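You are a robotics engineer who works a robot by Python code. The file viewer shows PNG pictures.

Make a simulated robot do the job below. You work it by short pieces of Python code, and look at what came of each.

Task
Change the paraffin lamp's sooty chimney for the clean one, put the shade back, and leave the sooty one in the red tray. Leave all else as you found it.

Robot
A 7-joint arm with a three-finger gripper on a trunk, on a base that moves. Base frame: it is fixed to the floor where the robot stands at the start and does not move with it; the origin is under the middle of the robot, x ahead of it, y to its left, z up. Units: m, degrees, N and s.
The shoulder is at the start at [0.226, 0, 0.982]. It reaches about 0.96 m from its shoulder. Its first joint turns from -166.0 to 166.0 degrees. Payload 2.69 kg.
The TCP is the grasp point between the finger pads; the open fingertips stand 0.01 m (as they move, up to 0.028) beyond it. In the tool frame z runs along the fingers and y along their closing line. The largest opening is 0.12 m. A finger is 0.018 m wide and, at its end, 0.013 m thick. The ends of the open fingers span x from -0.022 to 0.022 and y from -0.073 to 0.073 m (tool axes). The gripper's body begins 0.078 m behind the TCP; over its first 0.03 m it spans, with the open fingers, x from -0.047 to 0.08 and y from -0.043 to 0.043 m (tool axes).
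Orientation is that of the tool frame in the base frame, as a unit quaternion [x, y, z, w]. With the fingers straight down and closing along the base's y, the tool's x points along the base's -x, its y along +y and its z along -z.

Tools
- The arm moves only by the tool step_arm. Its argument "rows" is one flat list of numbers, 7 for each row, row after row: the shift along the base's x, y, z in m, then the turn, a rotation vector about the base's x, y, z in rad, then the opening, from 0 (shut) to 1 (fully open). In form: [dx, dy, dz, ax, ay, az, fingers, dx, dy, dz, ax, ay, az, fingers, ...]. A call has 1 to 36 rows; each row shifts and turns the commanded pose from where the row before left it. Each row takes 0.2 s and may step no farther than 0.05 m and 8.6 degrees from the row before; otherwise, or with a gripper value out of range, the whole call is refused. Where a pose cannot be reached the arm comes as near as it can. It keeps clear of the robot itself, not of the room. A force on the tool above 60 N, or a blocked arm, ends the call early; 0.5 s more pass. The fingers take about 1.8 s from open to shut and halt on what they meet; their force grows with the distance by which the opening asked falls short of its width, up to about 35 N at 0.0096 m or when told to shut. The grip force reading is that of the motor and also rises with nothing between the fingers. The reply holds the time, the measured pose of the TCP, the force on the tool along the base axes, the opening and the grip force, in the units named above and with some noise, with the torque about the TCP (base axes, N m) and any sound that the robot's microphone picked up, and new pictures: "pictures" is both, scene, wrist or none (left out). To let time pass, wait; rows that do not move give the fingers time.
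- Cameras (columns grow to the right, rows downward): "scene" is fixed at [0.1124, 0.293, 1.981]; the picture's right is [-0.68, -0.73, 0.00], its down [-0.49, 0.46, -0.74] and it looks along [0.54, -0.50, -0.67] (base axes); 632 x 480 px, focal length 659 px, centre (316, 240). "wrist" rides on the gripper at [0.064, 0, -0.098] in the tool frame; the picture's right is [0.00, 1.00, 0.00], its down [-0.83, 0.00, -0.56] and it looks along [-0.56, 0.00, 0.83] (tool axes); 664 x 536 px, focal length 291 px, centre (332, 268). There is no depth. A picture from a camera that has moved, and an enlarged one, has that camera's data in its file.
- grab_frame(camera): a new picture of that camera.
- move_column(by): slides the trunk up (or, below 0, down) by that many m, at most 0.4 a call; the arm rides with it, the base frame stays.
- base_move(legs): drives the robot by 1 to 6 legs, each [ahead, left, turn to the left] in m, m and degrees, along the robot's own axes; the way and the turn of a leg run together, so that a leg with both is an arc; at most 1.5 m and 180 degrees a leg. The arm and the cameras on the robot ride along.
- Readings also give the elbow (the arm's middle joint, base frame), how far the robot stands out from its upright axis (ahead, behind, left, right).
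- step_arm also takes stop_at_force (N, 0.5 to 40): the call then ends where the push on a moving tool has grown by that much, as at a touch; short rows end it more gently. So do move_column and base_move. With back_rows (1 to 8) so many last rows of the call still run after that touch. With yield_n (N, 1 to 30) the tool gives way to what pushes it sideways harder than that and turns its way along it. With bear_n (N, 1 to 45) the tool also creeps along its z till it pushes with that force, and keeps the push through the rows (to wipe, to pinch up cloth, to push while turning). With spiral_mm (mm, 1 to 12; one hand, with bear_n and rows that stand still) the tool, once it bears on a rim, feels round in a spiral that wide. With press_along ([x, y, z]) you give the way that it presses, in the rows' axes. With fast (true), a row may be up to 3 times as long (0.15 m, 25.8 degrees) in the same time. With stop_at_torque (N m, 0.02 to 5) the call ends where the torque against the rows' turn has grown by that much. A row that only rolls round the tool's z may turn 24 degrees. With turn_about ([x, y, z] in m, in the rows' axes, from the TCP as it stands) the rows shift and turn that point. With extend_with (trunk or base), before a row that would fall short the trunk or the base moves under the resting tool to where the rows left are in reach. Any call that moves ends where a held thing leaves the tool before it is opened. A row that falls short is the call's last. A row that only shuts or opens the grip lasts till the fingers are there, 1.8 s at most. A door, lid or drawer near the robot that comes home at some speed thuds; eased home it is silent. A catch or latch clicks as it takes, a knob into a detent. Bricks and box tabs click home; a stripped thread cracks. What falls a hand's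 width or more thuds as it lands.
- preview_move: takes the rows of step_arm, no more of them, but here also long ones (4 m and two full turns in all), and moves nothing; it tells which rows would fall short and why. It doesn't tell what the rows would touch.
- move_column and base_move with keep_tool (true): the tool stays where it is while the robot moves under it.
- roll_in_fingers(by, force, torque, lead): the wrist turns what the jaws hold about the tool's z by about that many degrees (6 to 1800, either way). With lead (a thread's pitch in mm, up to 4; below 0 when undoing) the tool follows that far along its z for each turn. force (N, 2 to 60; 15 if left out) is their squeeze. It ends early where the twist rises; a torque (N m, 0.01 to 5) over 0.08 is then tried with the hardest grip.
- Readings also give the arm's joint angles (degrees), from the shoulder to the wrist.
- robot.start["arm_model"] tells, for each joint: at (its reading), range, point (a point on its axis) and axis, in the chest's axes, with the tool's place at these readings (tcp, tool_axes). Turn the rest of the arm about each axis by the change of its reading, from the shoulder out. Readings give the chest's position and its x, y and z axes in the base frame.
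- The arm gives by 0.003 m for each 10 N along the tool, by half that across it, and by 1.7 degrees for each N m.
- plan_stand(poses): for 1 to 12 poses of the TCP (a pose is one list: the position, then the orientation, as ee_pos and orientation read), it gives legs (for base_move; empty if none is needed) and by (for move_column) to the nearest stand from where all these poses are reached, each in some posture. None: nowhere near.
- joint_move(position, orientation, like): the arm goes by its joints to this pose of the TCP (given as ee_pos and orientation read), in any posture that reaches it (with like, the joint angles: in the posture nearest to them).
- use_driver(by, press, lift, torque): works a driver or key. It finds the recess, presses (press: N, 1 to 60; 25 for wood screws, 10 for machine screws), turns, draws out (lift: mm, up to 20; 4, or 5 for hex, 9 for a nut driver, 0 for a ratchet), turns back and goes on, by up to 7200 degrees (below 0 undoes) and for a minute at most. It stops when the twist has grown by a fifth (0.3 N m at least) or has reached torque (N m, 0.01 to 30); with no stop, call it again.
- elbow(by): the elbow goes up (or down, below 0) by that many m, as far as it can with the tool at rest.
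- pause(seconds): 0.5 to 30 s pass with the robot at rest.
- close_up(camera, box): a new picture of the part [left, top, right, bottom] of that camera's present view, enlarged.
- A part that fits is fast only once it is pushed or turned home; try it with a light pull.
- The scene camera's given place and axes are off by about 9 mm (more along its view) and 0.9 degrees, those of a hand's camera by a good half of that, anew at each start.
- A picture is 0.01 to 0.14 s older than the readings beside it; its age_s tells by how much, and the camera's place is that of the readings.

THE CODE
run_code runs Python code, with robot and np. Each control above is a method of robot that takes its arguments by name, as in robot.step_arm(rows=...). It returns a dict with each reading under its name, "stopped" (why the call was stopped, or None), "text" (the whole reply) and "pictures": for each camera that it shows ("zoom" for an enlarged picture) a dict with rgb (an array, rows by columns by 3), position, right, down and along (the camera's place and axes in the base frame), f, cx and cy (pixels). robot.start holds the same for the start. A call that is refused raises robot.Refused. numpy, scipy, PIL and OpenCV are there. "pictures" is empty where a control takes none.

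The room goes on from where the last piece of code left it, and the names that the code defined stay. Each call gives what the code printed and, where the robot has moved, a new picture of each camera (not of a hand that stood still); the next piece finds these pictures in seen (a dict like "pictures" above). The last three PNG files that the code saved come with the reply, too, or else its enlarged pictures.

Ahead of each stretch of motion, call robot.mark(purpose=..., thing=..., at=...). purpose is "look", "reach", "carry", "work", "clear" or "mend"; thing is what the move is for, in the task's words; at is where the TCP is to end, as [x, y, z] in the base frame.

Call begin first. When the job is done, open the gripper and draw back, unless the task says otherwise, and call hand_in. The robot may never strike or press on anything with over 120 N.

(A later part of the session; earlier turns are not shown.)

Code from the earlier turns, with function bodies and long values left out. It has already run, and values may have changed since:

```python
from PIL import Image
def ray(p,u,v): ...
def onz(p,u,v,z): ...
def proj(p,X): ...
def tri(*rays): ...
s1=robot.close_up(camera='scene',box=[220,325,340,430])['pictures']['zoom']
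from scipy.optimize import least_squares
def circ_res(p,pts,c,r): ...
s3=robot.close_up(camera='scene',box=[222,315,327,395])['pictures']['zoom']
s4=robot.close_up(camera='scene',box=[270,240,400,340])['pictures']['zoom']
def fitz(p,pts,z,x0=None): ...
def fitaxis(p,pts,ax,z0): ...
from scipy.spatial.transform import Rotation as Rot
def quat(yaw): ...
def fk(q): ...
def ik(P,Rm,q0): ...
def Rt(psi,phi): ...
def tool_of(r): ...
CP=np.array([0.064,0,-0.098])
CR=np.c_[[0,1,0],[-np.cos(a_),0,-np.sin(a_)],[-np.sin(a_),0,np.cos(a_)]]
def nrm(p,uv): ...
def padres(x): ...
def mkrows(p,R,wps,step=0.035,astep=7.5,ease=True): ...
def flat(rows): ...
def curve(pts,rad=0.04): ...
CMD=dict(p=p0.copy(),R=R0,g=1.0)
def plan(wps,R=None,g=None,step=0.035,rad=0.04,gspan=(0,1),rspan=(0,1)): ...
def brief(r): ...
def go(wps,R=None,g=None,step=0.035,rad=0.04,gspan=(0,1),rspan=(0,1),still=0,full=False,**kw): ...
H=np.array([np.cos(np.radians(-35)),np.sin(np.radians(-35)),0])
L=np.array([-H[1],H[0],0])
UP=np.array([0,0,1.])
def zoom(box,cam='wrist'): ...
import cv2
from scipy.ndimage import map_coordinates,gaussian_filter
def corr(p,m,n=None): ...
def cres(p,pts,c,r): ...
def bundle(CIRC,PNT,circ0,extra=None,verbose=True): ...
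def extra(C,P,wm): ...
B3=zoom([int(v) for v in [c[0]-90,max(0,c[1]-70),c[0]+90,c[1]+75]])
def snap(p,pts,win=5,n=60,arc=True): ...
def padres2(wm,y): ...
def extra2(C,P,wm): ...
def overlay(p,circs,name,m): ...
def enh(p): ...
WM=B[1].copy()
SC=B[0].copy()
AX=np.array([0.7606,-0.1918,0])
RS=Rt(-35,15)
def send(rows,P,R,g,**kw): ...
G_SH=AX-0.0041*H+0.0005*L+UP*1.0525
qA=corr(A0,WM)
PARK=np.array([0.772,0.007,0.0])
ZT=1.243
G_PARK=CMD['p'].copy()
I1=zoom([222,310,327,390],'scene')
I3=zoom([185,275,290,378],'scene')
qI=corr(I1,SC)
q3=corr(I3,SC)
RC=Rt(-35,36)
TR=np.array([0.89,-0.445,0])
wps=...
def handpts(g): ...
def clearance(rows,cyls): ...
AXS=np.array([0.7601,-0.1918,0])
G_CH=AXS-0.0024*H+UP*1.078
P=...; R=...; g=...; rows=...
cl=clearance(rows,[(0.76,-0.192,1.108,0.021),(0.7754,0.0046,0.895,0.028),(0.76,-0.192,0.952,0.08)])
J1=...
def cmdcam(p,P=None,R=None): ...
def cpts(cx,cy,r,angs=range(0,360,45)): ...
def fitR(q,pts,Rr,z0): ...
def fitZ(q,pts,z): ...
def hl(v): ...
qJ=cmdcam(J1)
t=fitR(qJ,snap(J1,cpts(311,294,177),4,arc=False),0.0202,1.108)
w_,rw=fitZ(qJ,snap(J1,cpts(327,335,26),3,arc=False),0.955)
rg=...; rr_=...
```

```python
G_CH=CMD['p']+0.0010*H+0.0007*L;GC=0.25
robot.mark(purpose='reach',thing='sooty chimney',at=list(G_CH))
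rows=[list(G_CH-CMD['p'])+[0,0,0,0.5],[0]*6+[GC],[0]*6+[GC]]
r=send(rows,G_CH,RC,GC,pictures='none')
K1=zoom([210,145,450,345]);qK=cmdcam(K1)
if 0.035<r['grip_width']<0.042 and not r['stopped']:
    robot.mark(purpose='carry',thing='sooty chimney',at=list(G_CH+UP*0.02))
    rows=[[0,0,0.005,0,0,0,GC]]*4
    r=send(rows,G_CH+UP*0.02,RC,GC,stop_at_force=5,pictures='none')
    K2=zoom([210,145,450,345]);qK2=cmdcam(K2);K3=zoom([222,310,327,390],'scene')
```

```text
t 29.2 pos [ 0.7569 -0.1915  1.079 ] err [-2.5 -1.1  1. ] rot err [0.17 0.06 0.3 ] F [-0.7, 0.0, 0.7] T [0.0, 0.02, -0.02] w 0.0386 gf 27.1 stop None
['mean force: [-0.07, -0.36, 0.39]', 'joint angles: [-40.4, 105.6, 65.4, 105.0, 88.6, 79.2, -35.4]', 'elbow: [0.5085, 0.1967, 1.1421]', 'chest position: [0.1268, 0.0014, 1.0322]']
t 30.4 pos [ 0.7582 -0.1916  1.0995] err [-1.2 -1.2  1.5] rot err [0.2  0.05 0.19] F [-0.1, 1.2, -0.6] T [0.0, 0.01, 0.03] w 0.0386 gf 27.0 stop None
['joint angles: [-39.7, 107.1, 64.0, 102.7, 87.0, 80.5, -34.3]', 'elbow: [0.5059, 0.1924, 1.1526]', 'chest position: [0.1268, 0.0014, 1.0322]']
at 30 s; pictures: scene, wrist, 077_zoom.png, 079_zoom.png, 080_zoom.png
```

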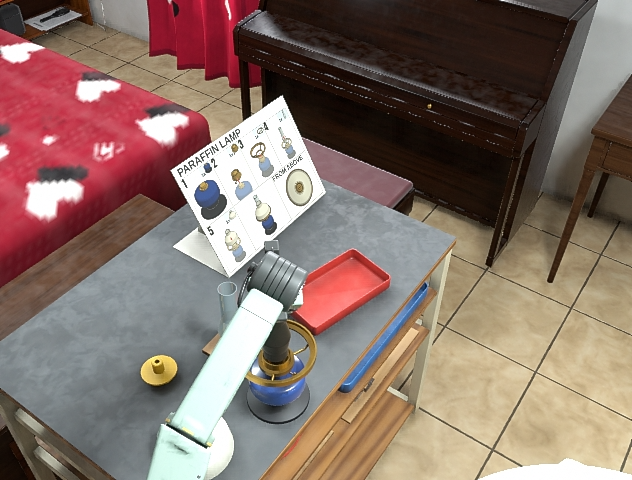

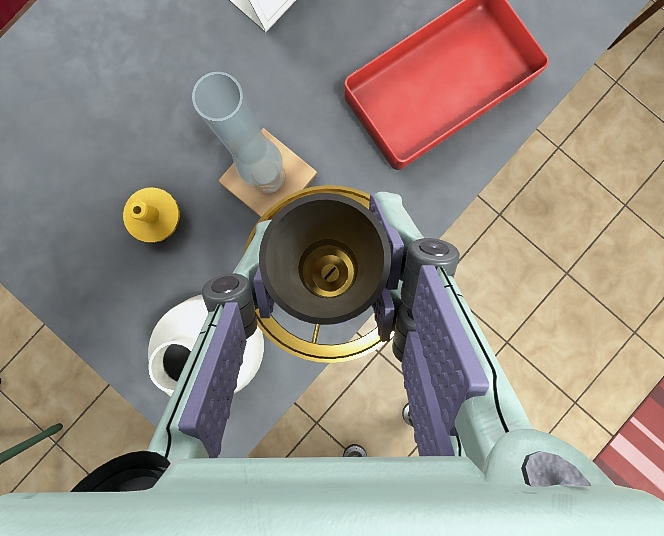

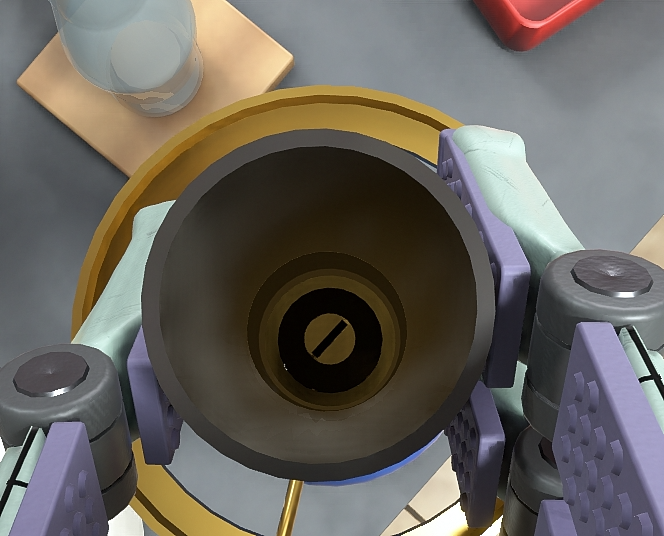

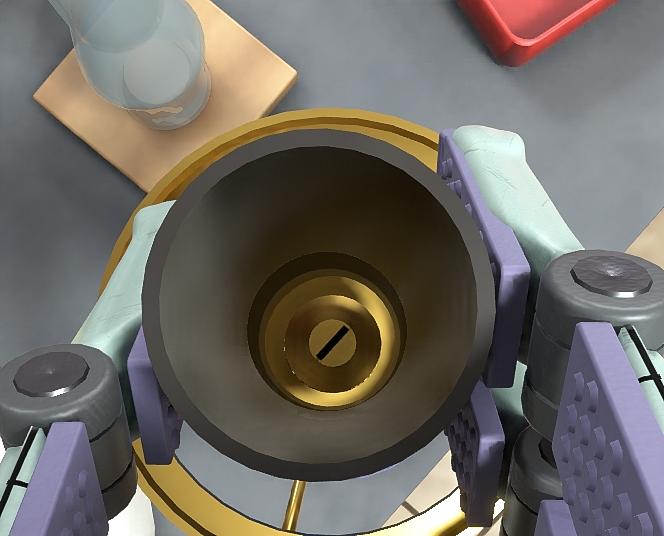

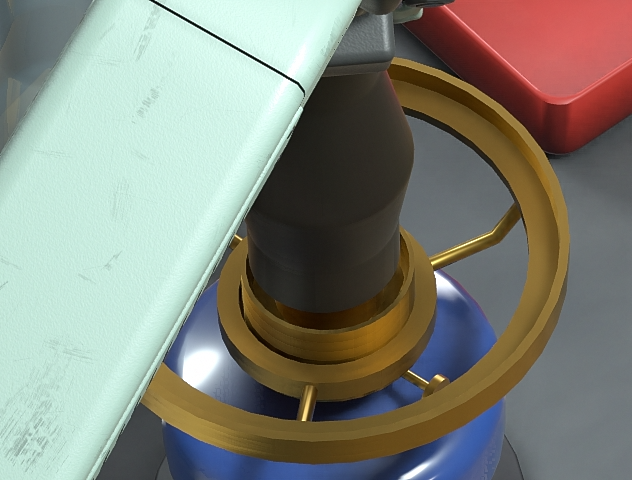

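```python
TR=np.array([0.890,-0.455,0])
robot.mark(purpose='carry',thing='sooty chimney',at=[0.89,-0.455,0.951])
top=G_CH.copy();top[2]=1.148
rows,P,R,g=plan([top,top*[1,1,0]*0.45+TR*0.55+UP*1.135,TR+UP*1.04,TR+UP*0.964],step=0.032,rad=[0.025,0.05,0.04])
pv=robot.preview_move(rows=flat(rows+[[0,0,-0.02,0,0,0,g]]))['text'];print(len(rows),pv)
pp=CMD['p']+np.cumsum(np.array(rows)[:,:3],0);print(np.c_[np.linalg.norm(pp[:,:2]-G_CH[:2],axis=1),pp[:,2]-0.1535].round(3).T)
if pv.startswith('every'):
    r=send(rows,P,R,g,pictures='none')
    if not r['stopped']:
        rows=[[0,0,-0.003,0,0,0,g]]*8
        r=send(rows,P-UP*0.024,R,g,stop_at_force=2,pictures='none')
        CMD['p'][2]=r['ee_pos'][2]
        M1=zoom([210,145,450,345]);M2=zoom([275,215,405,340],'scene')
```

```text
16 every row is in reach
[[0.    0.    0.022 0.053 0.084 0.115 0.145 0.174 0.201 0.226 0.251 0.276
  0.291 0.295 0.295 0.295]
 [0.955 0.975 0.993 0.99  0.988 0.985 0.98  0.969 0.954 0.936 0.918 0.898
  0.872 0.841 0.821 0.81 ]]
t 34.0 pos [ 0.8894 -0.4554  0.9628] err [-0.6 -0.4 -1.2] rot err [ 0.16 -0.08  0.17] F [0.3, -0.2, -0.3] T [0.02, 0.0, 0.03] w 0.0386 gf 26.7 stop None
['joint angles: [7.8, 98.8, 84.2, 52.7, 103.0, 67.8, -28.1]', 'elbow: [0.5739, -0.0836, 1.0908]', 'chest position: [0.1269, 0.0014, 1.0316]']
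t 35.6 pos [ 0.8877 -0.4555  0.9541] err [-2.3 -0.5 14.1] rot err [ 0.24 -0.07  0.34] F [0.4, -0.8, 1.0] T [-0.05, 0.03, -0.01] w 0.0386 gf 26.1 stop stopped in row 6: the force on the tool changed by as much as was asked; the commanded pose now lies on the row's line, as far along as the tool got
['joint angles: [7.4, 98.1, 84.6, 53.5, 103.5, 67.1, -28.8]', 'elbow: [0.5766, -0.0827, 1.0821]', 'chest position: [0.1267, 0.0014, 1.0316]', "stopped in row 6: the force on the tool changed by as much as was asked; the commanded pose now lies on the row's line, as far along as the tool got"]
at 36 s; pictures: scene, wrist, 085_zoom.png, 086_zoom.png
```

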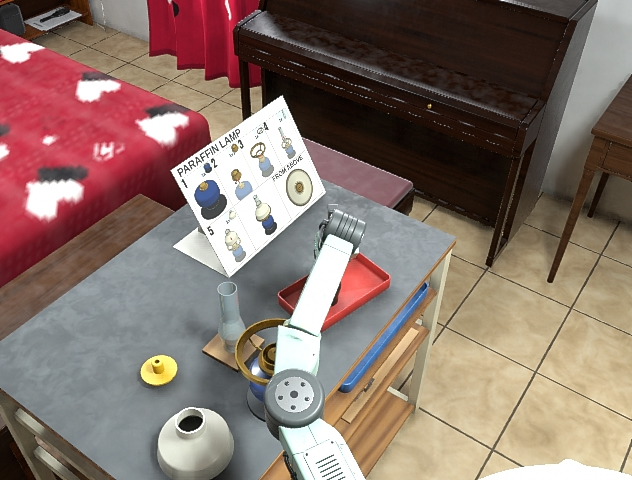

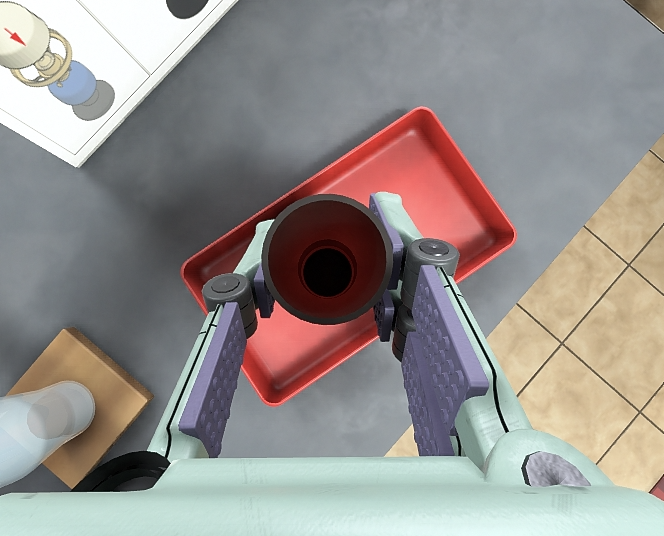

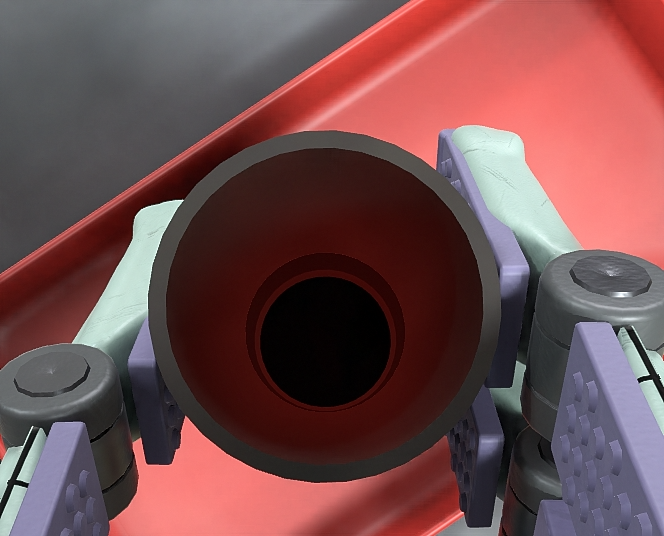

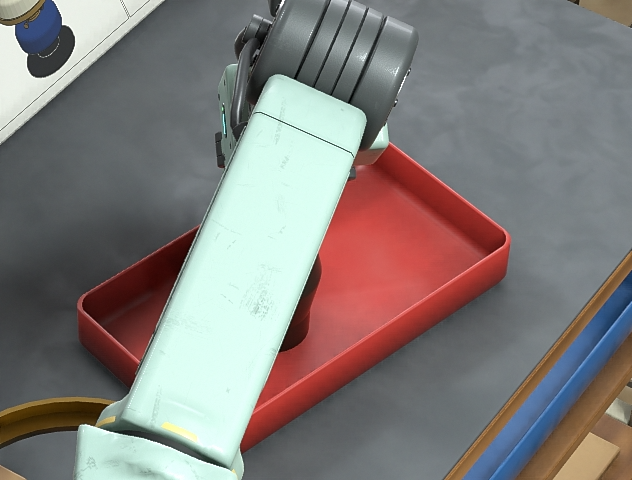

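```python
G_TR=CMD['p'].copy()
G_CL=np.array([0.9264,-0.1976,0.960])
rows,P,R,g=plan([G_TR-0.045*H+UP*0.085,G_CL-0.05*H+UP*0.085,G_CL],g=0.64,gspan=(0,1e-6),rad=[0.045,0.045],step=0.033)
cl=clearance(rows,[(0.891,-0.457,0.983,0.021),(0.927,-0.199,0.989,0.021),(0.76,-0.192,0.956,0.08)]);print(cl)
if cl[0].min()>=12 and cl[1].min()>=12:
    robot.mark(purpose='clear',thing='sooty chimney',at=list(G_TR))
    send([[0]*6+[0.64]],CMD['p'],CMD['R'],0.64)
    robot.mark(purpose='reach',thing='clean chimney',at=list(G_CL))
    r=send(rows,P,R,g,pictures='wrist')
    N0=r['pictures']['wrist'];N1=zoom([210,145,450,345]);qN=cmdcam(N1);N2=zoom([222,310,327,390],'scene');N3=zoom([275,215,405,340],'scene')
```

```text
[[ 16  16  19  34  46  58  77 103 131 161 190 196 187 182 180]
 [160 161 161 149 125  95  65  36  19  20  28  21  17  17  17]
 [121 123 129 132 122 106  93  83  72  62  54  41  38  34  33]]
t 36.6 pos [ 0.8894 -0.4562  0.9546] err [-0.6 -1.2  0.5] rot err [ 0.24 -0.07  0.34] F [-0.5, 0.5, -0.2] T [0.0, -0.01, -0.02] w 0.0769 gf 0.0 stop None
['mean force: [-0.16, 0.04, -0.16]', 'joint angles: [7.7, 98.1, 84.6, 53.1, 103.4, 67.1, -28.6]', 'elbow: [0.575, -0.0812, 1.0853]', 'chest position: [0.1268, 0.0014, 1.0316]']
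t 40.1 pos [ 0.9255 -0.1966  0.959 ] err [-0.9  1.  -1. ] rot err [ 0.16 -0.08  0.17] F [0.8, 0.4, -0.3] T [0.05, -0.02, -0.01] w 0.0769 gf 0.1 stop None
['joint angles: [-26.7, 94.8, 77.9, 76.5, 98.1, 68.3, -16.5]', 'elbow: [0.5612, 0.1294, 1.0681]', 'chest position: [0.1267, 0.0014, 1.0317]']
at 40 s; pictures: scene, wrist, 090_zoom.png, 091_zoom.png, 092_zoom.png
```

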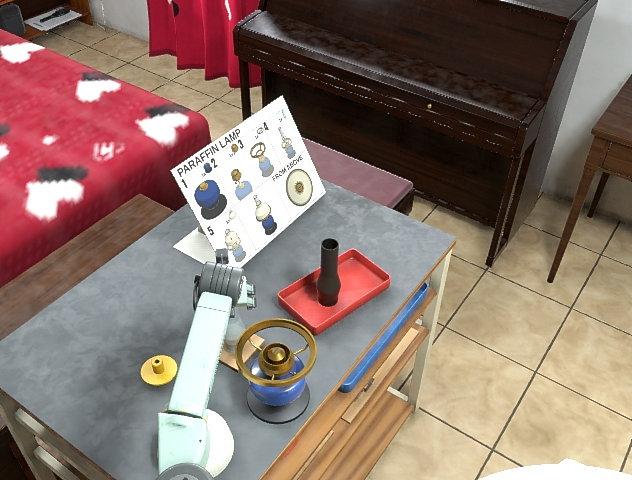

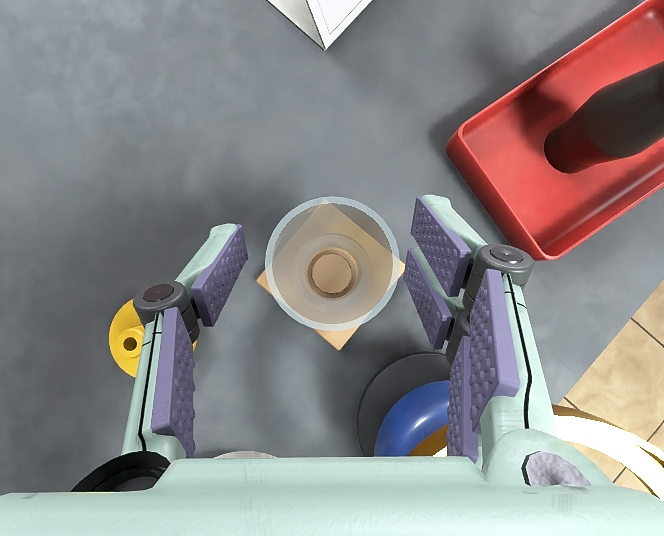

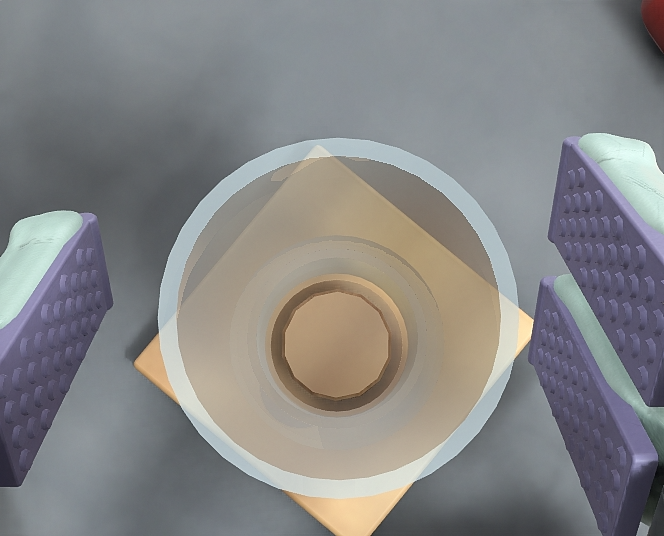

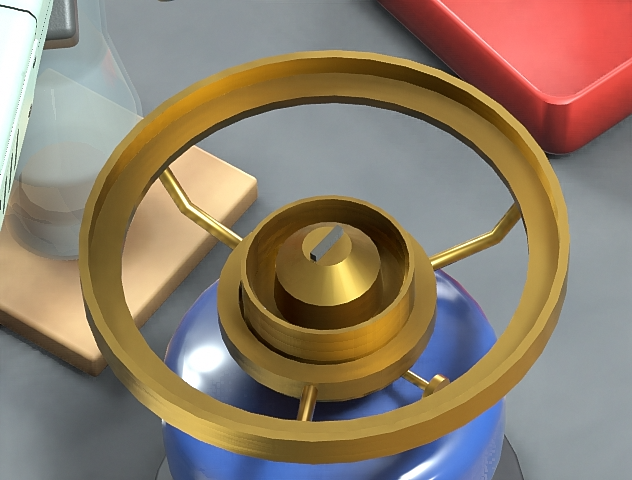

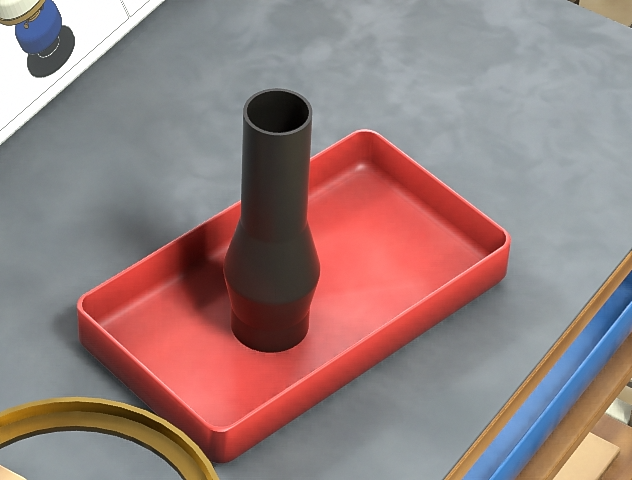

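```python
tN=fitR(qN,snap(N1,cpts(339,318,180),4,arc=False),0.0202,0.99);print('clean top rel',hl(tN-CMD['p']))
tK=fitR(qK,snap(K1,cpts(319,304,176),4,arc=False),0.0202,1.108);print('sooty top rel',hl(tK-G_CH))
G_CL=tN-(tK-G_CH);print(hl(G_CL-CMD['p']))
assert np.linalg.norm(G_CL-CMD['p'])<0.005
robot.mark(purpose='reach',thing='clean chimney',at=list(G_CL))
rows=[list(G_CL-CMD['p'])+[0,0,0,0.53],[0]*6+[GC],[0]*6+[GC]]
r=send(rows,G_CL,RC,GC,pictures='none')
O1=zoom([210,145,450,345])
if 0.035<r['grip_width']<0.042 and not r['stopped']:
    over=G_CH+UP*0.028
    robot.mark(purpose='carry',thing='clean chimney',at=list(over))
    rows,P,R,g=plan([G_CL*[1,1,0]+UP*1.142,G_CH*[1,1,0]+UP*1.142,over],step=0.028,rad=[0.05,0.03])
    pp=CMD['p']+np.cumsum(np.array(rows)[:,:3],0);dd=np.c_[np.linalg.norm(pp[:,:2]-G_CH[:2],axis=1),pp[:,2]-0.1535];print(dd.round(3).T)
    pv=robot.preview_move(rows=flat(rows))['text'];print(pv)
    if pv.startswith('every'):
        r=send(rows+[[0]*6+[g]],P,R,g,pictures='wrist')
        P1=zoom([210,145,450,345]);qP=cmdcam(P1);P2=zoom([274,225,384,314]);P3=zoom([222,310,327,390],'scene')
```

```text
clean top rel [ 0.6 -2.3 30.4]
sooty top rel [ 2.2  0.  28.7]
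[-1.6 -2.3  1.7]
t 41.5 pos [ 0.9216 -0.1986  0.9609] err [-2.2 -0.  -0.8] rot err [ 0.17 -0.05  0.2 ] F [-0.5, -0.3, 0.9] T [-0.02, 0.0, 0.0] w 0.0392 gf 30.1 stop None
['mean force: [-0.22, -0.15, -0.1]', 'joint angles: [-26.9, 94.9, 77.8, 77.2, 98.1, 68.4, -17.0]', 'elbow: [0.5616, 0.1326, 1.0701]', 'chest position: [0.1268, 0.0014, 1.0317]']
[[0.165 0.165 0.165 0.165 0.165 0.164 0.158 0.137 0.11  0.083 0.056 0.029
  0.005 0.    0.   ]
 [0.817 0.835 0.862 0.889 0.916 0.943 0.969 0.985 0.988 0.988 0.988 0.988
  0.978 0.961 0.953]]
every row is in reach
t 45.1 pos [ 0.7585 -0.1912  1.1055] err [-0.9 -0.8 -0.5] rot err [ 0.17 -0.05  0.2 ] F [0.2, -0.4, -1.1] T [0.0, -0.02, 0.0] w 0.0392 gf 29.4 stop None
['joint angles: [-39.4, 107.2, 63.2, 102.0, 86.8, 81.4, -34.0]', 'elbow: [0.5061, 0.1912, 1.1546]', 'chest position: [0.1268, 0.0014, 1.0315]']
at 45 s; pictures: scene, wrist, 098_zoom.png, 099_zoom.png, 100_zoom.png
```

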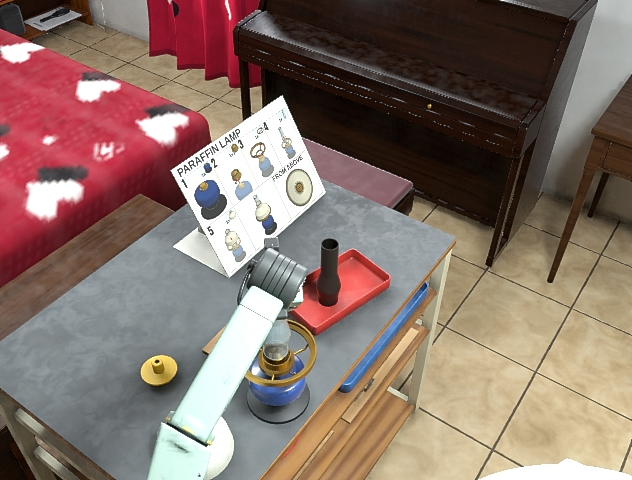

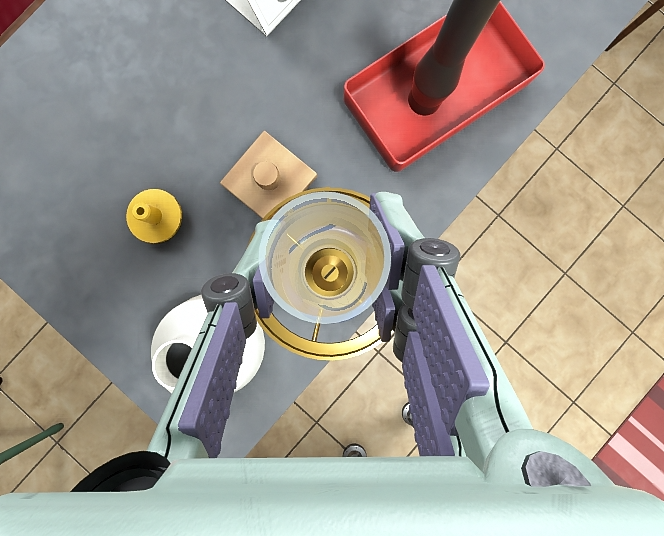

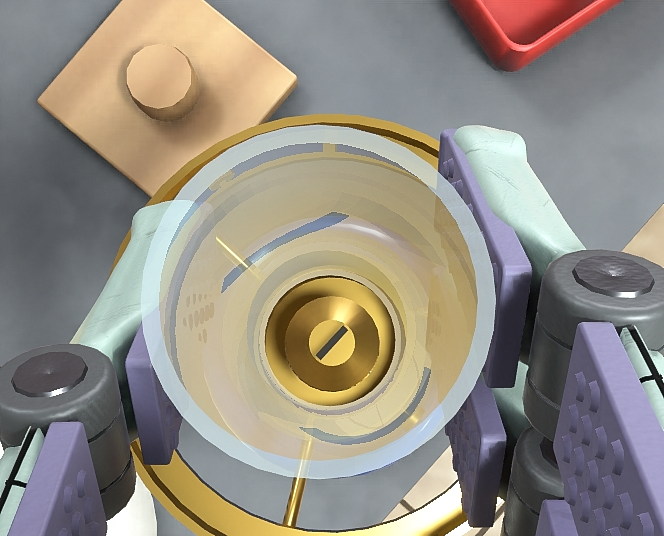

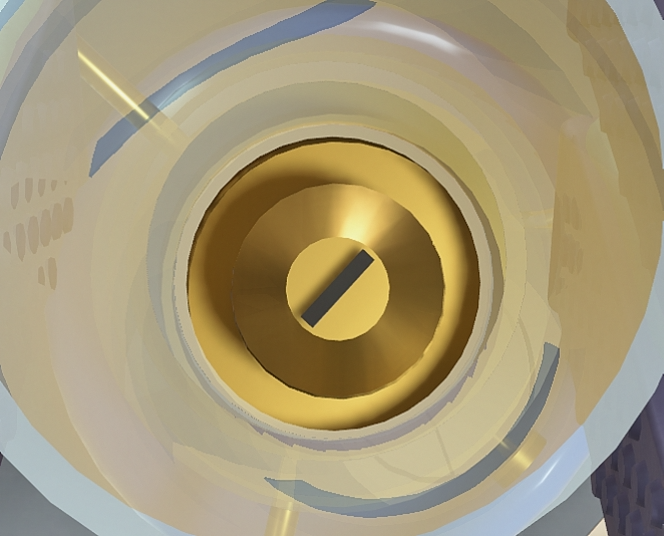

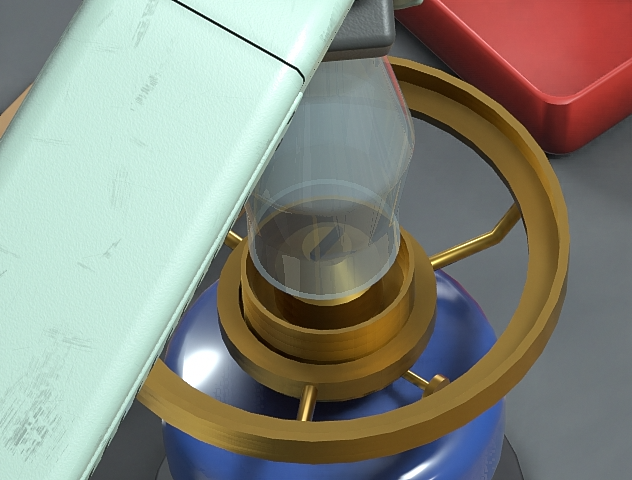

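```python
d=-0.0006*L-0.0008*H
robot.mark(purpose='carry',thing='clean chimney',at=list(G_CH+d))
rows=[list(d-UP*0.004)+[0,0,0,GC]]+[[0,0,-0.004,0,0,0,GC]]*5+[[0,0,-0.002,0,0,0,GC]]*5
r=send(rows,CMD['p']+d-UP*0.034,RC,GC,stop_at_force=4,pictures='none')
CMD['p'][2]=r['ee_pos'][2];print(G_CH)
Q1=zoom([210,145,450,345]);Q2=zoom([274,225,384,314]);Q3=zoom([222,310,327,390],'scene')
```

```text
t 47.6 pos [ 0.7574 -0.1896  1.0793] err [-1.   0.9  7.3] rot err [ 0.09 -0.18  0.28] F [0.7, 0.1, 0.0] T [0.03, 0.0, -0.01] w 0.0392 gf 29.0 stop stopped in row 10: the force on the tool changed by as much as was asked; the commanded pose now lies on the row's line, as far along as the tool got
['joint angles: [-40.4, 105.4, 65.2, 105.2, 88.8, 79.4, -35.5]', 'elbow: [0.5076, 0.197, 1.1418]', 'chest position: [0.1268, 0.0014, 1.0315]', "stopped in row 10: the force on the tool changed by as much as was asked; the commanded pose now lies on the row's line, as far along as the tool got"]
[ 0.75935469 -0.19042359  1.078     ]
at 48 s; pictures: scene, wrist, 103_zoom.png, 104_zoom.png, 105_zoom.png
```

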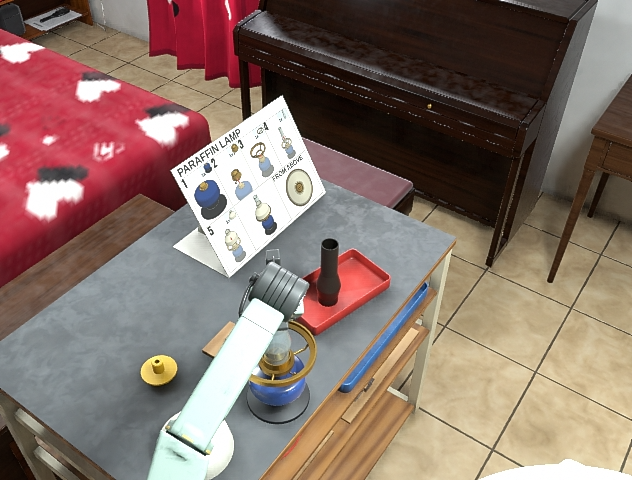

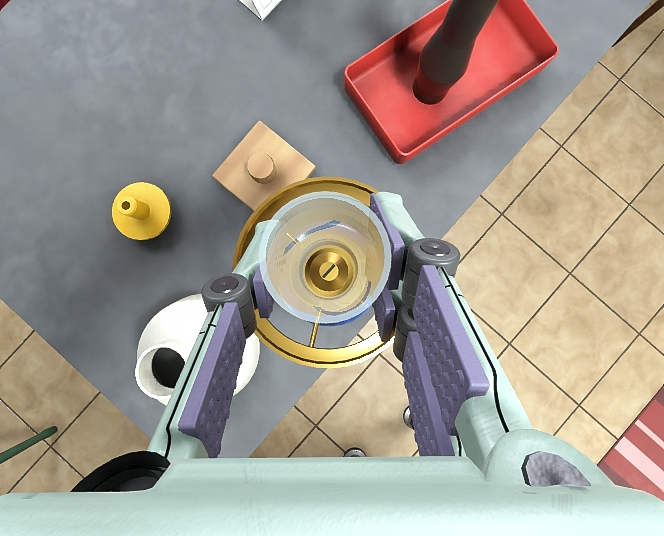

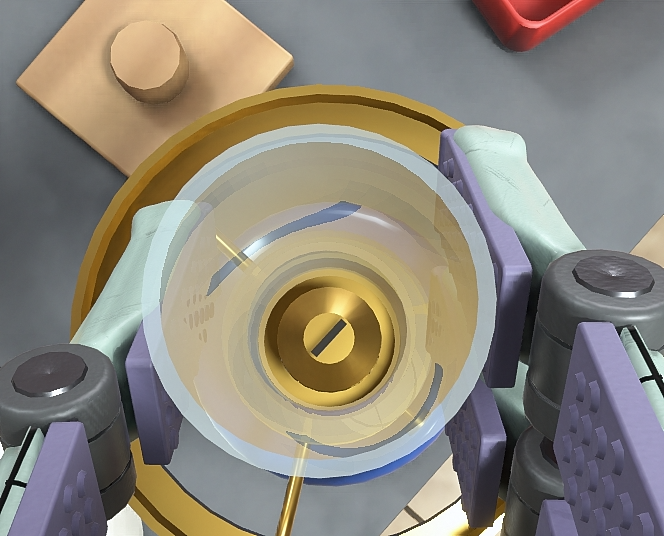

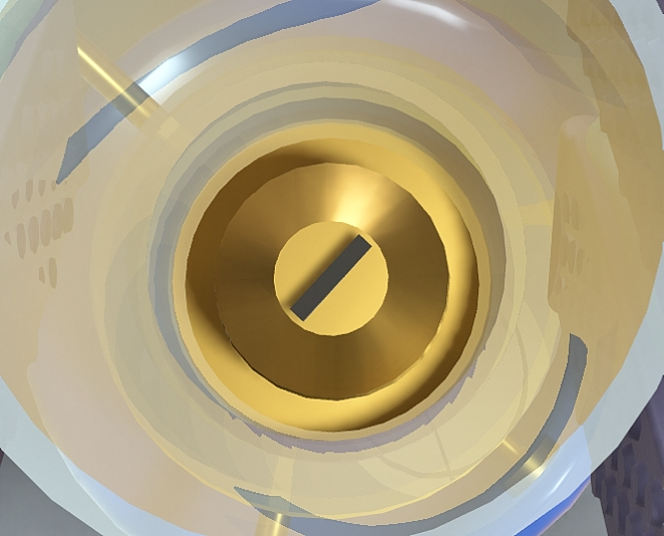

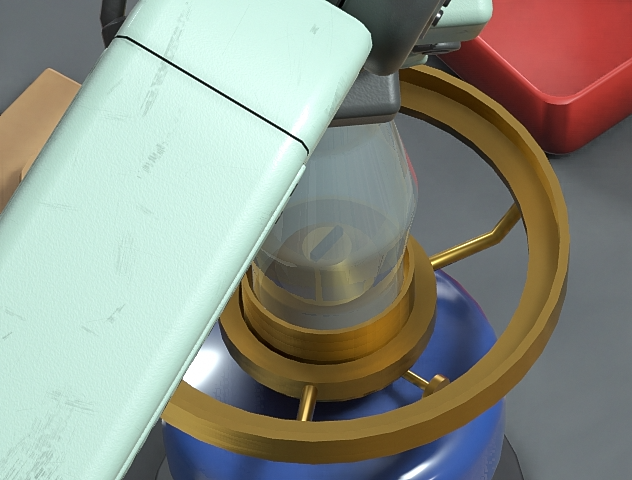

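```python
CMD['p'][2]=1.0787
rows,P,R,g=plan([AXS-0.065*H+UP*1.15+0.005*L,G_PARK+UP*0.10,G_PARK],R=RS,g=0.62,gspan=(0,1e-6),rspan=(0.25,0.9),rad=[0.045,0.06],step=0.033)
cl=clearance(rows,[(0.76,-0.192,1.108,0.021),(0.7754,0.0046,0.895,0.028),(0.76,-0.192,0.952,0.08)]);print(cl)
if cl[0].min()>=12 and cl[1].min()>=6:
    robot.mark(purpose='clear',thing='clean chimney',at=list(CMD['p']))
    send([[0]*6+[0.62]],CMD['p'],CMD['R'],0.62)
    R1=zoom([210,145,450,345]);qR=cmdcam(R1);pR=CMD['p'].copy()
    robot.mark(purpose='reach',thing='shade',at=list(G_PARK))
    r=send(rows,P,R,g,pictures='wrist')
    S1=zoom([200,130,460,340]);qS=cmdcam(S1);S2=zoom([222,275,327,355],'scene');S3=zoom([222,310,327,390],'scene')
```

```text
[[ 15  14  16  20  21  31  50  71  92 106 114 114 114 114]
 [197 205 219 213 187 161 139 118  96  69  40  14   9   9]
 [ 99 115 139 144 124 103  85  74  65  57  59  62  62  62]]
t 48.5 pos [ 0.7574 -0.1896  1.0793] err [-1.   0.9  0.6] rot err [ 0.09 -0.18  0.28] F [0.5, 0.2, -0.6] T [0.01, 0.02, -0.01] w 0.0744 gf 0.0 stop None
['mean force: [0.37, -0.16, 0.32]', 'joint angles: [-40.4, 105.4, 65.2, 105.2, 88.8, 79.4, -35.5]', 'elbow: [0.5076, 0.197, 1.1418]', 'chest position: [0.1268, 0.0014, 1.0315]']
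t 51.7 pos [0.771  0.007  0.9018] err [-1.   0.  -0.5] rot err [ 0.05  0.03 -0.11] F [0.6, -0.3, 0.9] T [0.02, 0.0, 0.02] w 0.0744 gf 0.1 stop None
['joint angles: [-55.5, 91.9, 77.2, 102.3, 88.6, 87.5, -12.1]', 'elbow: [0.4579, 0.278, 1.0518]', 'chest position: [0.1268, 0.0014, 1.0317]']
at 52 s; pictures: scene, wrist, 110_zoom.png, 111_zoom.png, 112_zoom.png
```

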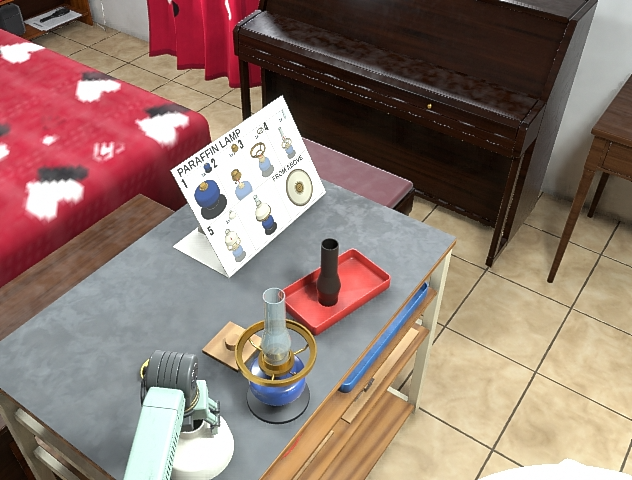

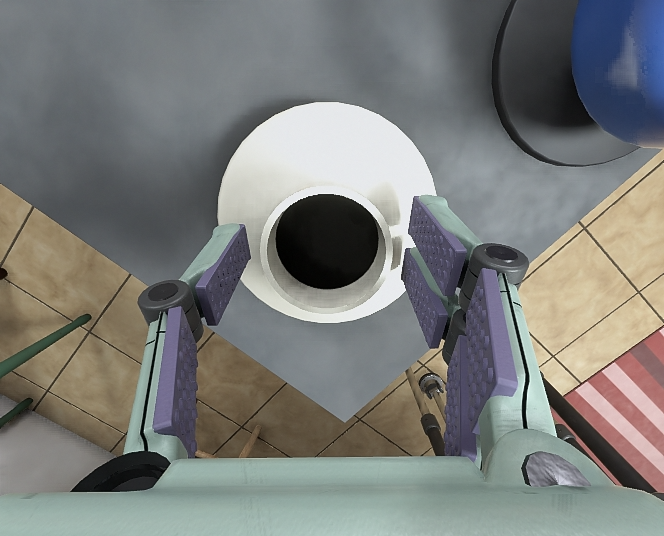

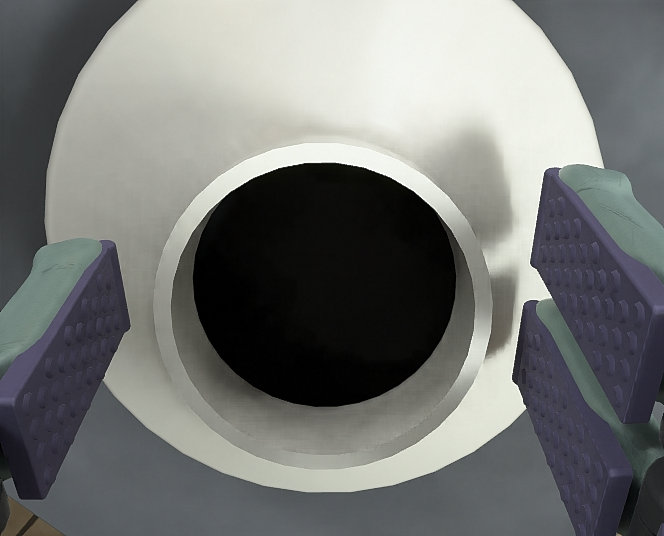

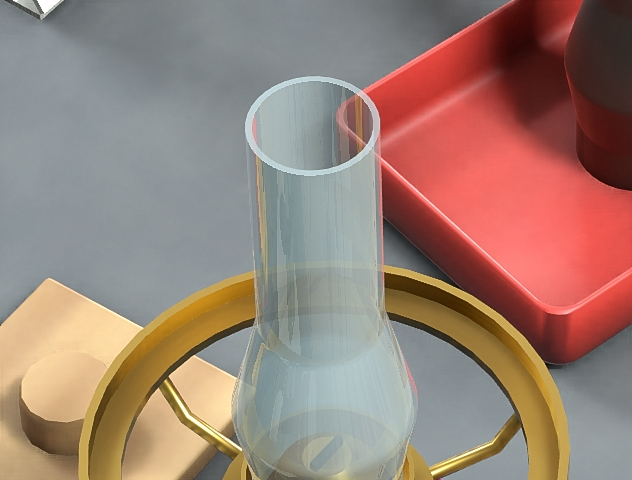

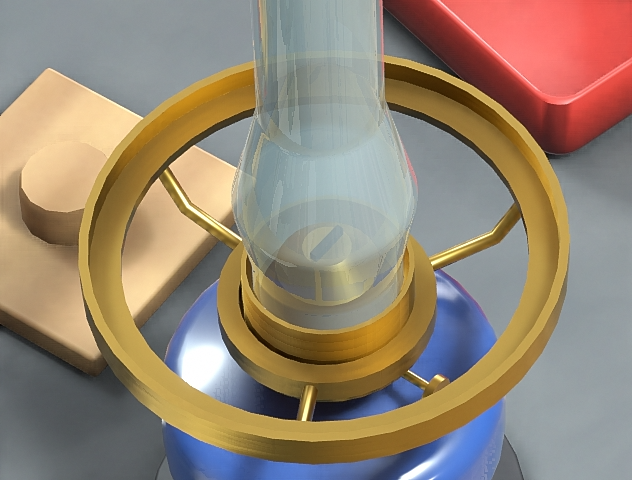

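```python
robot.mark(purpose='reach',thing='shade',at=list(G_PARK))
r=send([[0]*6+[0.33]]*2,CMD['p'],RS,0.33,pictures='none')
if 0.051<r['grip_width']<0.056 and r['grip_force']>30:
    over=G_SH*[1,1,0]+UP*1.148
    robot.mark(purpose='carry',thing='shade',at=list(over))
    rows,P,R,g=plan([PARK+UP*ZT,G_SH*[1,1,0]+UP*ZT,over],step=0.030,rad=[0.095,0.03])
    pp=CMD['p']+np.cumsum(np.array(rows)[:,:3],0);print(np.c_[pp[:,1]-G_SH[1],pp[:,2]-0.1085-1.108].round(3)[9:].T)
    pv=robot.preview_move(rows=flat(rows))['text'];print(len(rows),pv)
    if pv.startswith('every'):
        r=send(rows+[[0]*6+[g]],P,R,g,pictures='wrist')
        T1=zoom([200,130,460,340]);qT=cmdcam(T1);T2=zoom([220,275,340,400],'scene');T3=zoom([245,180,410,318])
```

```text
t 52.9 pos [0.771  0.0074 0.9017] err [-1.   0.4 -0.6] rot err [-0.05  0.07 -0.13] F [-0.6, -0.8, 1.5] T [-0.1, 0.14, 0.01] w 0.0533 gf 35.1 stop None
['mean force: [0.1, -0.02, 0.3]', 'joint angles: [-55.5, 91.9, 77.2, 102.2, 88.5, 87.6, -12.0]', 'elbow: [0.4579, 0.278, 1.0518]', 'chest position: [0.1268, 0.0014, 1.0317]']
[[ 0.195  0.188  0.173  0.149  0.121  0.092  0.062  0.033  0.006  0.
   0.     0.     0.   ]
 [-0.051 -0.023  0.002  0.018  0.025  0.026  0.026  0.026  0.018 -0.01
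  -0.039 -0.059 -0.069]]
22 every row is in reach
t 57.7 pos [ 0.7553 -0.19    1.1501] err [-2.2 -1.   2.1] rot err [ 0.05  0.03 -0.11] F [0.3, 0.7, -3.3] T [0.03, 0.03, 0.0] w 0.0533 gf 35.2 stop None
['joint angles: [-25.0, 115.6, 66.0, 75.8, 75.1, 104.0, -24.1]', 'elbow: [0.528, 0.1048, 1.201]', 'chest position: [0.1269, 0.0014, 1.0315]']
at 58 s; pictures: scene, wrist, 117_zoom.png, 118_zoom.png, 119_zoom.png
```

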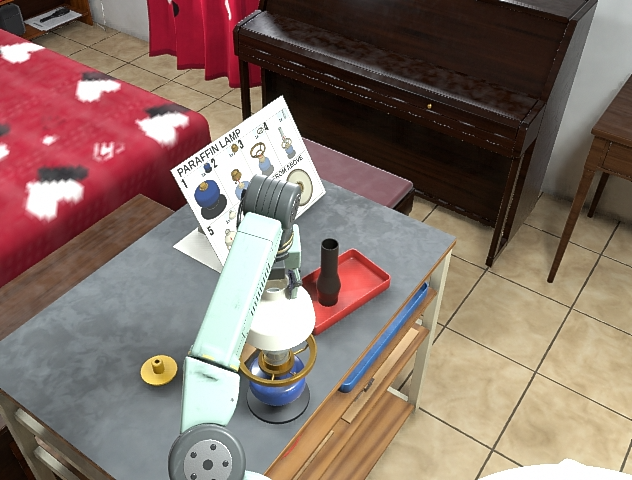

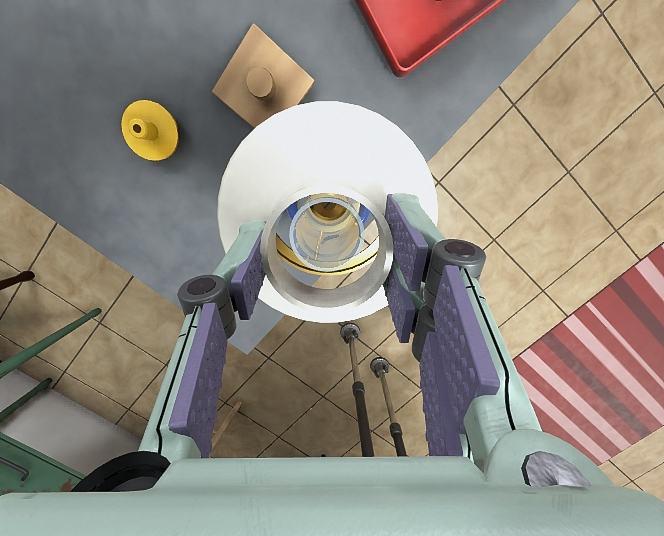

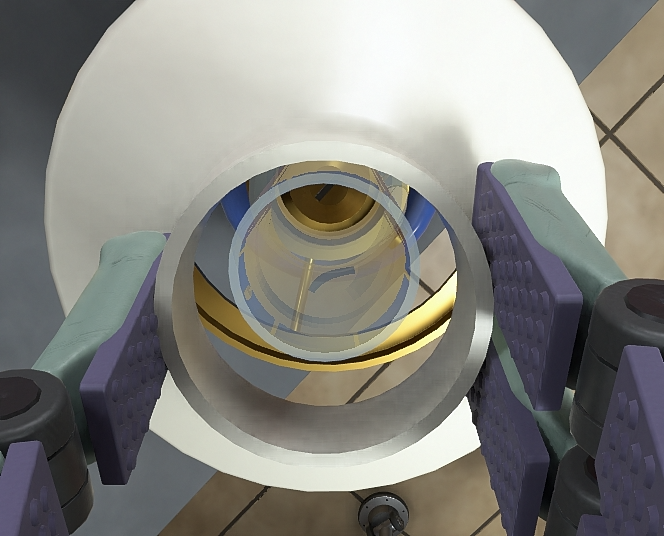

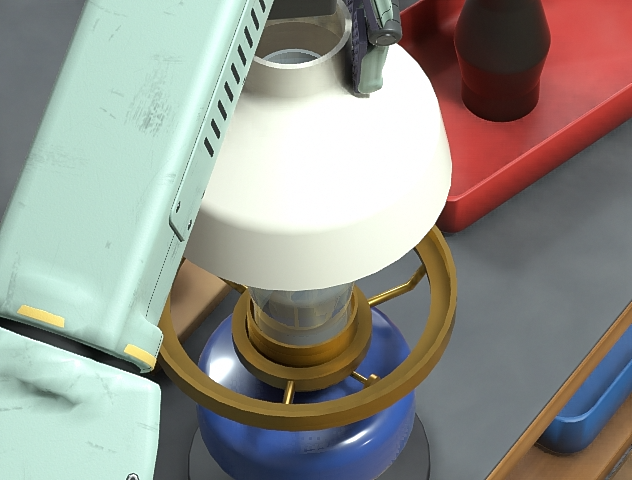

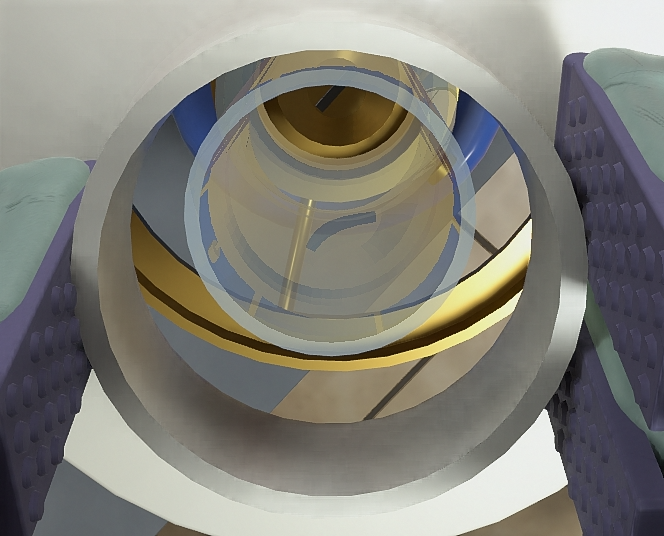

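```python
q=cmdcam(T3)
ct=fitR(q,snap(T3,[(184,212),(226,110),(329,68),(431,110),(474,212),(432,313),(329,356),(226,313)],3,arc=False),0.0202,1.108)
nk=fitR(q,snap(T3,[(72,270),(147,88),(510,88),(587,270),(512,445),(330,517),(147,445),(90,360),(570,360),(88,178),(570,178)],4),0.0278,1.14)
print('chimney',hl(ct-CMD['p']),'neck',hl(nk-CMD['p']))
rg=fitR(q,snap(T3,[(143,297),(180,326),(250,360),(335,372),(420,358),(480,330),(523,294)],4),0.0802,0.952);print('ring',hl(rg-CMD['p']))
sh=snap(T1,[(46,200),(60,100),(105,20),(606,200),(590,100),(545,20),(330,492),(200,458),(450,462),(58,295)],4)
print('shade rim',[hl(fitZ(qT,sh,CMD['p'][2]-dz)[0]-CMD['p']) for dz in (0.075,0.108)])
```

```text
chimney [  4.2   0.5 -42.6] neck [ 4.6 -0.  -6.2]
ring [  -2.1    3.5 -217.8]
shade rim [array([  4.3,   0.5, -75. ]), array([  -1.7,    1. , -108. ])]
at 58 s; pictures: none, as the robot has not moved
```

```python
END=G_SH+0.0007*L+0.0002*H
robot.mark(purpose='carry',thing='shade',at=list(END))
rows,P,R,g=plan([END+UP*0.018],step=0.014)
r=send(rows,P,R,g,pictures='none')
if not r['stopped'] and r['wrist_force'][2]<-1 and np.hypot(*r['wrist_force'][:2])<2.2:
    rows=[[0,0,-0.004,0,0,0,g]]*3+[[0,0,-0.002,0,0,0,g]]*6
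    r=send(rows,P-UP*0.024,R,g,stop_at_force=3.5,pictures='none')
    CMD['p'][2]=r['ee_pos'][2]
U1=zoom([200,85,460,300]);U2=zoom([240,295,330,375],'scene');U3=zoom([222,315,327,395],'scene')
```

```text
t 59.6 pos [ 0.7595 -0.1879  1.0719] err [1.4 0.7 1.4] rot err [ 0.05  0.03 -0.11] F [0.0, 0.7, -2.4] T [0.0, -0.02, -0.01] w 0.0533 gf 34.8 stop None
['joint angles: [-28.5, 108.5, 68.7, 86.6, 79.0, 98.3, -28.0]', 'elbow: [0.5382, 0.1317, 1.1577]', 'chest position: [0.1271, 0.0014, 1.0324]']
t 62.0 pos [ 0.7583 -0.188   1.0515] err [0.2 0.6 5. ] rot err [ 0.05  0.03 -0.11] F [0.4, 0.0, -2.2] T [-0.01, 0.08, 0.01] w 0.0533 gf 34.8 stop stopped in row 9: the force on the tool changed by as much as was asked; the commanded pose now lies on the row's line, as far along as the tool got
['joint angles: [-29.4, 106.9, 69.8, 89.0, 80.0, 96.7, -28.9]', 'elbow: [0.5363, 0.1401, 1.1505]', 'chest position: [0.1269, 0.0014, 1.0323]', "stopped in row 9: the force on the tool changed by as much as was asked; the commanded pose now lies on the row's line, as far along as the tool got"]
at 62 s; pictures: scene, wrist, 123_zoom.png, 124_zoom.png, 125_zoom.png
```

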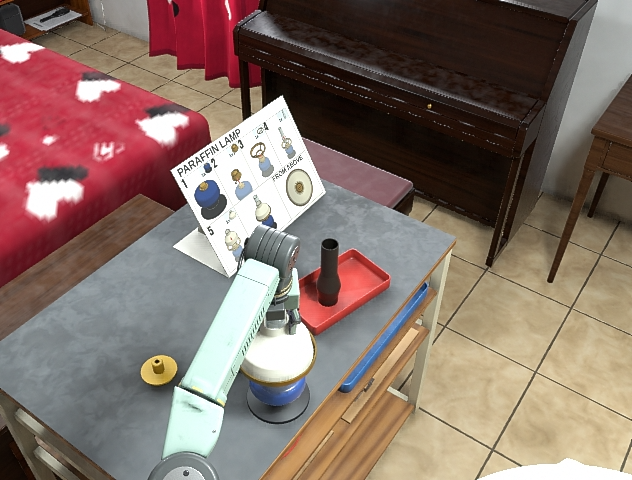

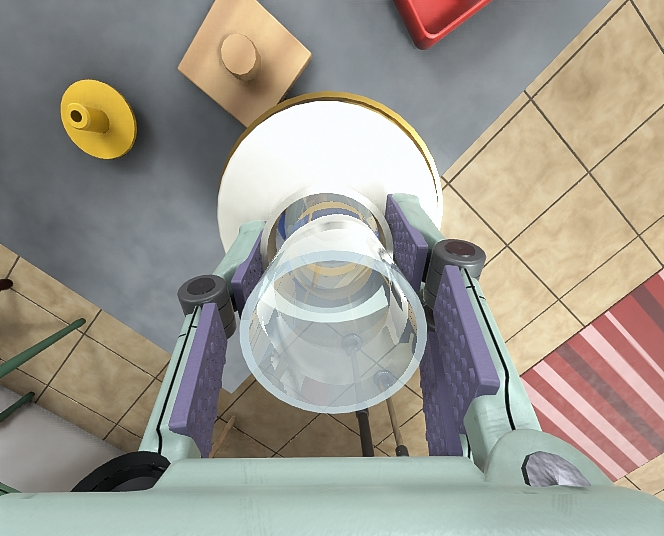

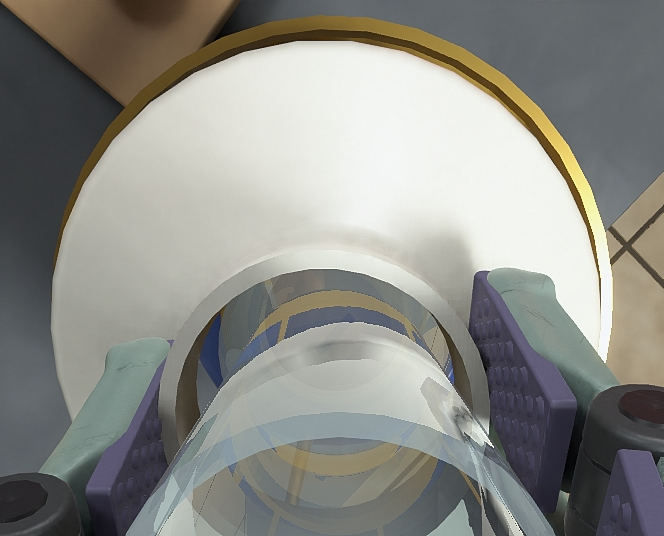

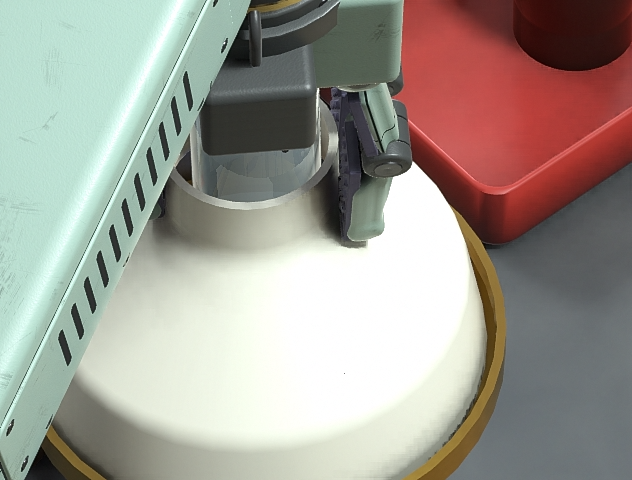

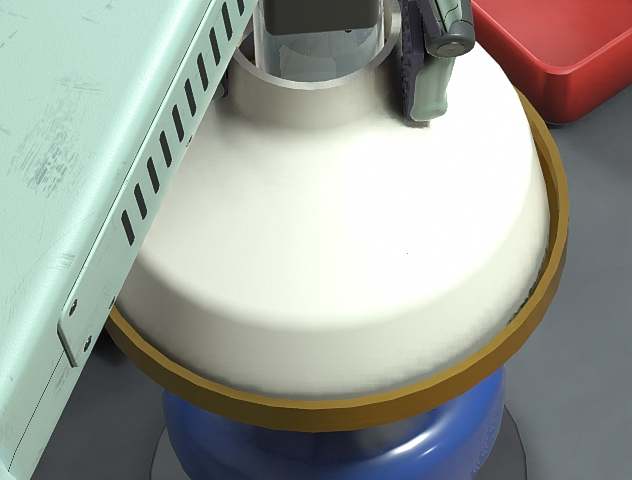

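```python
def shift(a,b,box):
    x0,y0,x1,y1=box
    A=cv2.cvtColor(a['rgb'],cv2.COLOR_RGB2GRAY).astype(np.float32);Bm=cv2.cvtColor(b['rgb'],cv2.COLOR_RGB2GRAY).astype(np.float32)
    gr=lambda I:np.hypot(*np.gradient(gaussian_filter(I,1.2))).astype(np.float32)
    m=cv2.matchTemplate(gr(Bm)[y0-12:y1+12,x0-12:x1+12],gr(A)[y0:y1,x0:x1],cv2.TM_CCOEFF_NORMED)
    i,j=np.unravel_index(m.argmax(),m.shape);return int(j-12),int(i-12),round(float(m.max()),2)
U4=zoom([220,325,340,430],'scene')
print('foot',shift(s1,U4,(200,385,430,465)),'font',shift(s1,U4,(210,310,425,375)))
def ringfit(p):
    q=corr(p,SC);return fitZ(q,snap(p,[(130,366),(160,388),(200,410),(260,428),(320,434),(380,427),(440,408),(490,379),(530,340),(552,305)],6),0.941)
print(ringfit(s3),ringfit(U3))
Image.fromarray(np.hstack([s3['rgb'],U3['rgb']])).save('cmp1.png')
Image.fromarray(np.dstack([s3['rgb'][...,0],U3['rgb'][...,0],U3['rgb'][...,0]])).resize((1264,960)).save('cmp2.png')
```

```text
foot (0, 0, 1.0) font (0, 0, 0.99)
(array([ 0.76063888, -0.19176214,  0.941     ]), np.float64(0.07973562789304722)) (array([ 0.76168008, -0.19164068,  0.941     ]), np.float64(0.07974562988426839))
at 62 s; pictures: cmp1.png, cmp2.png
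```

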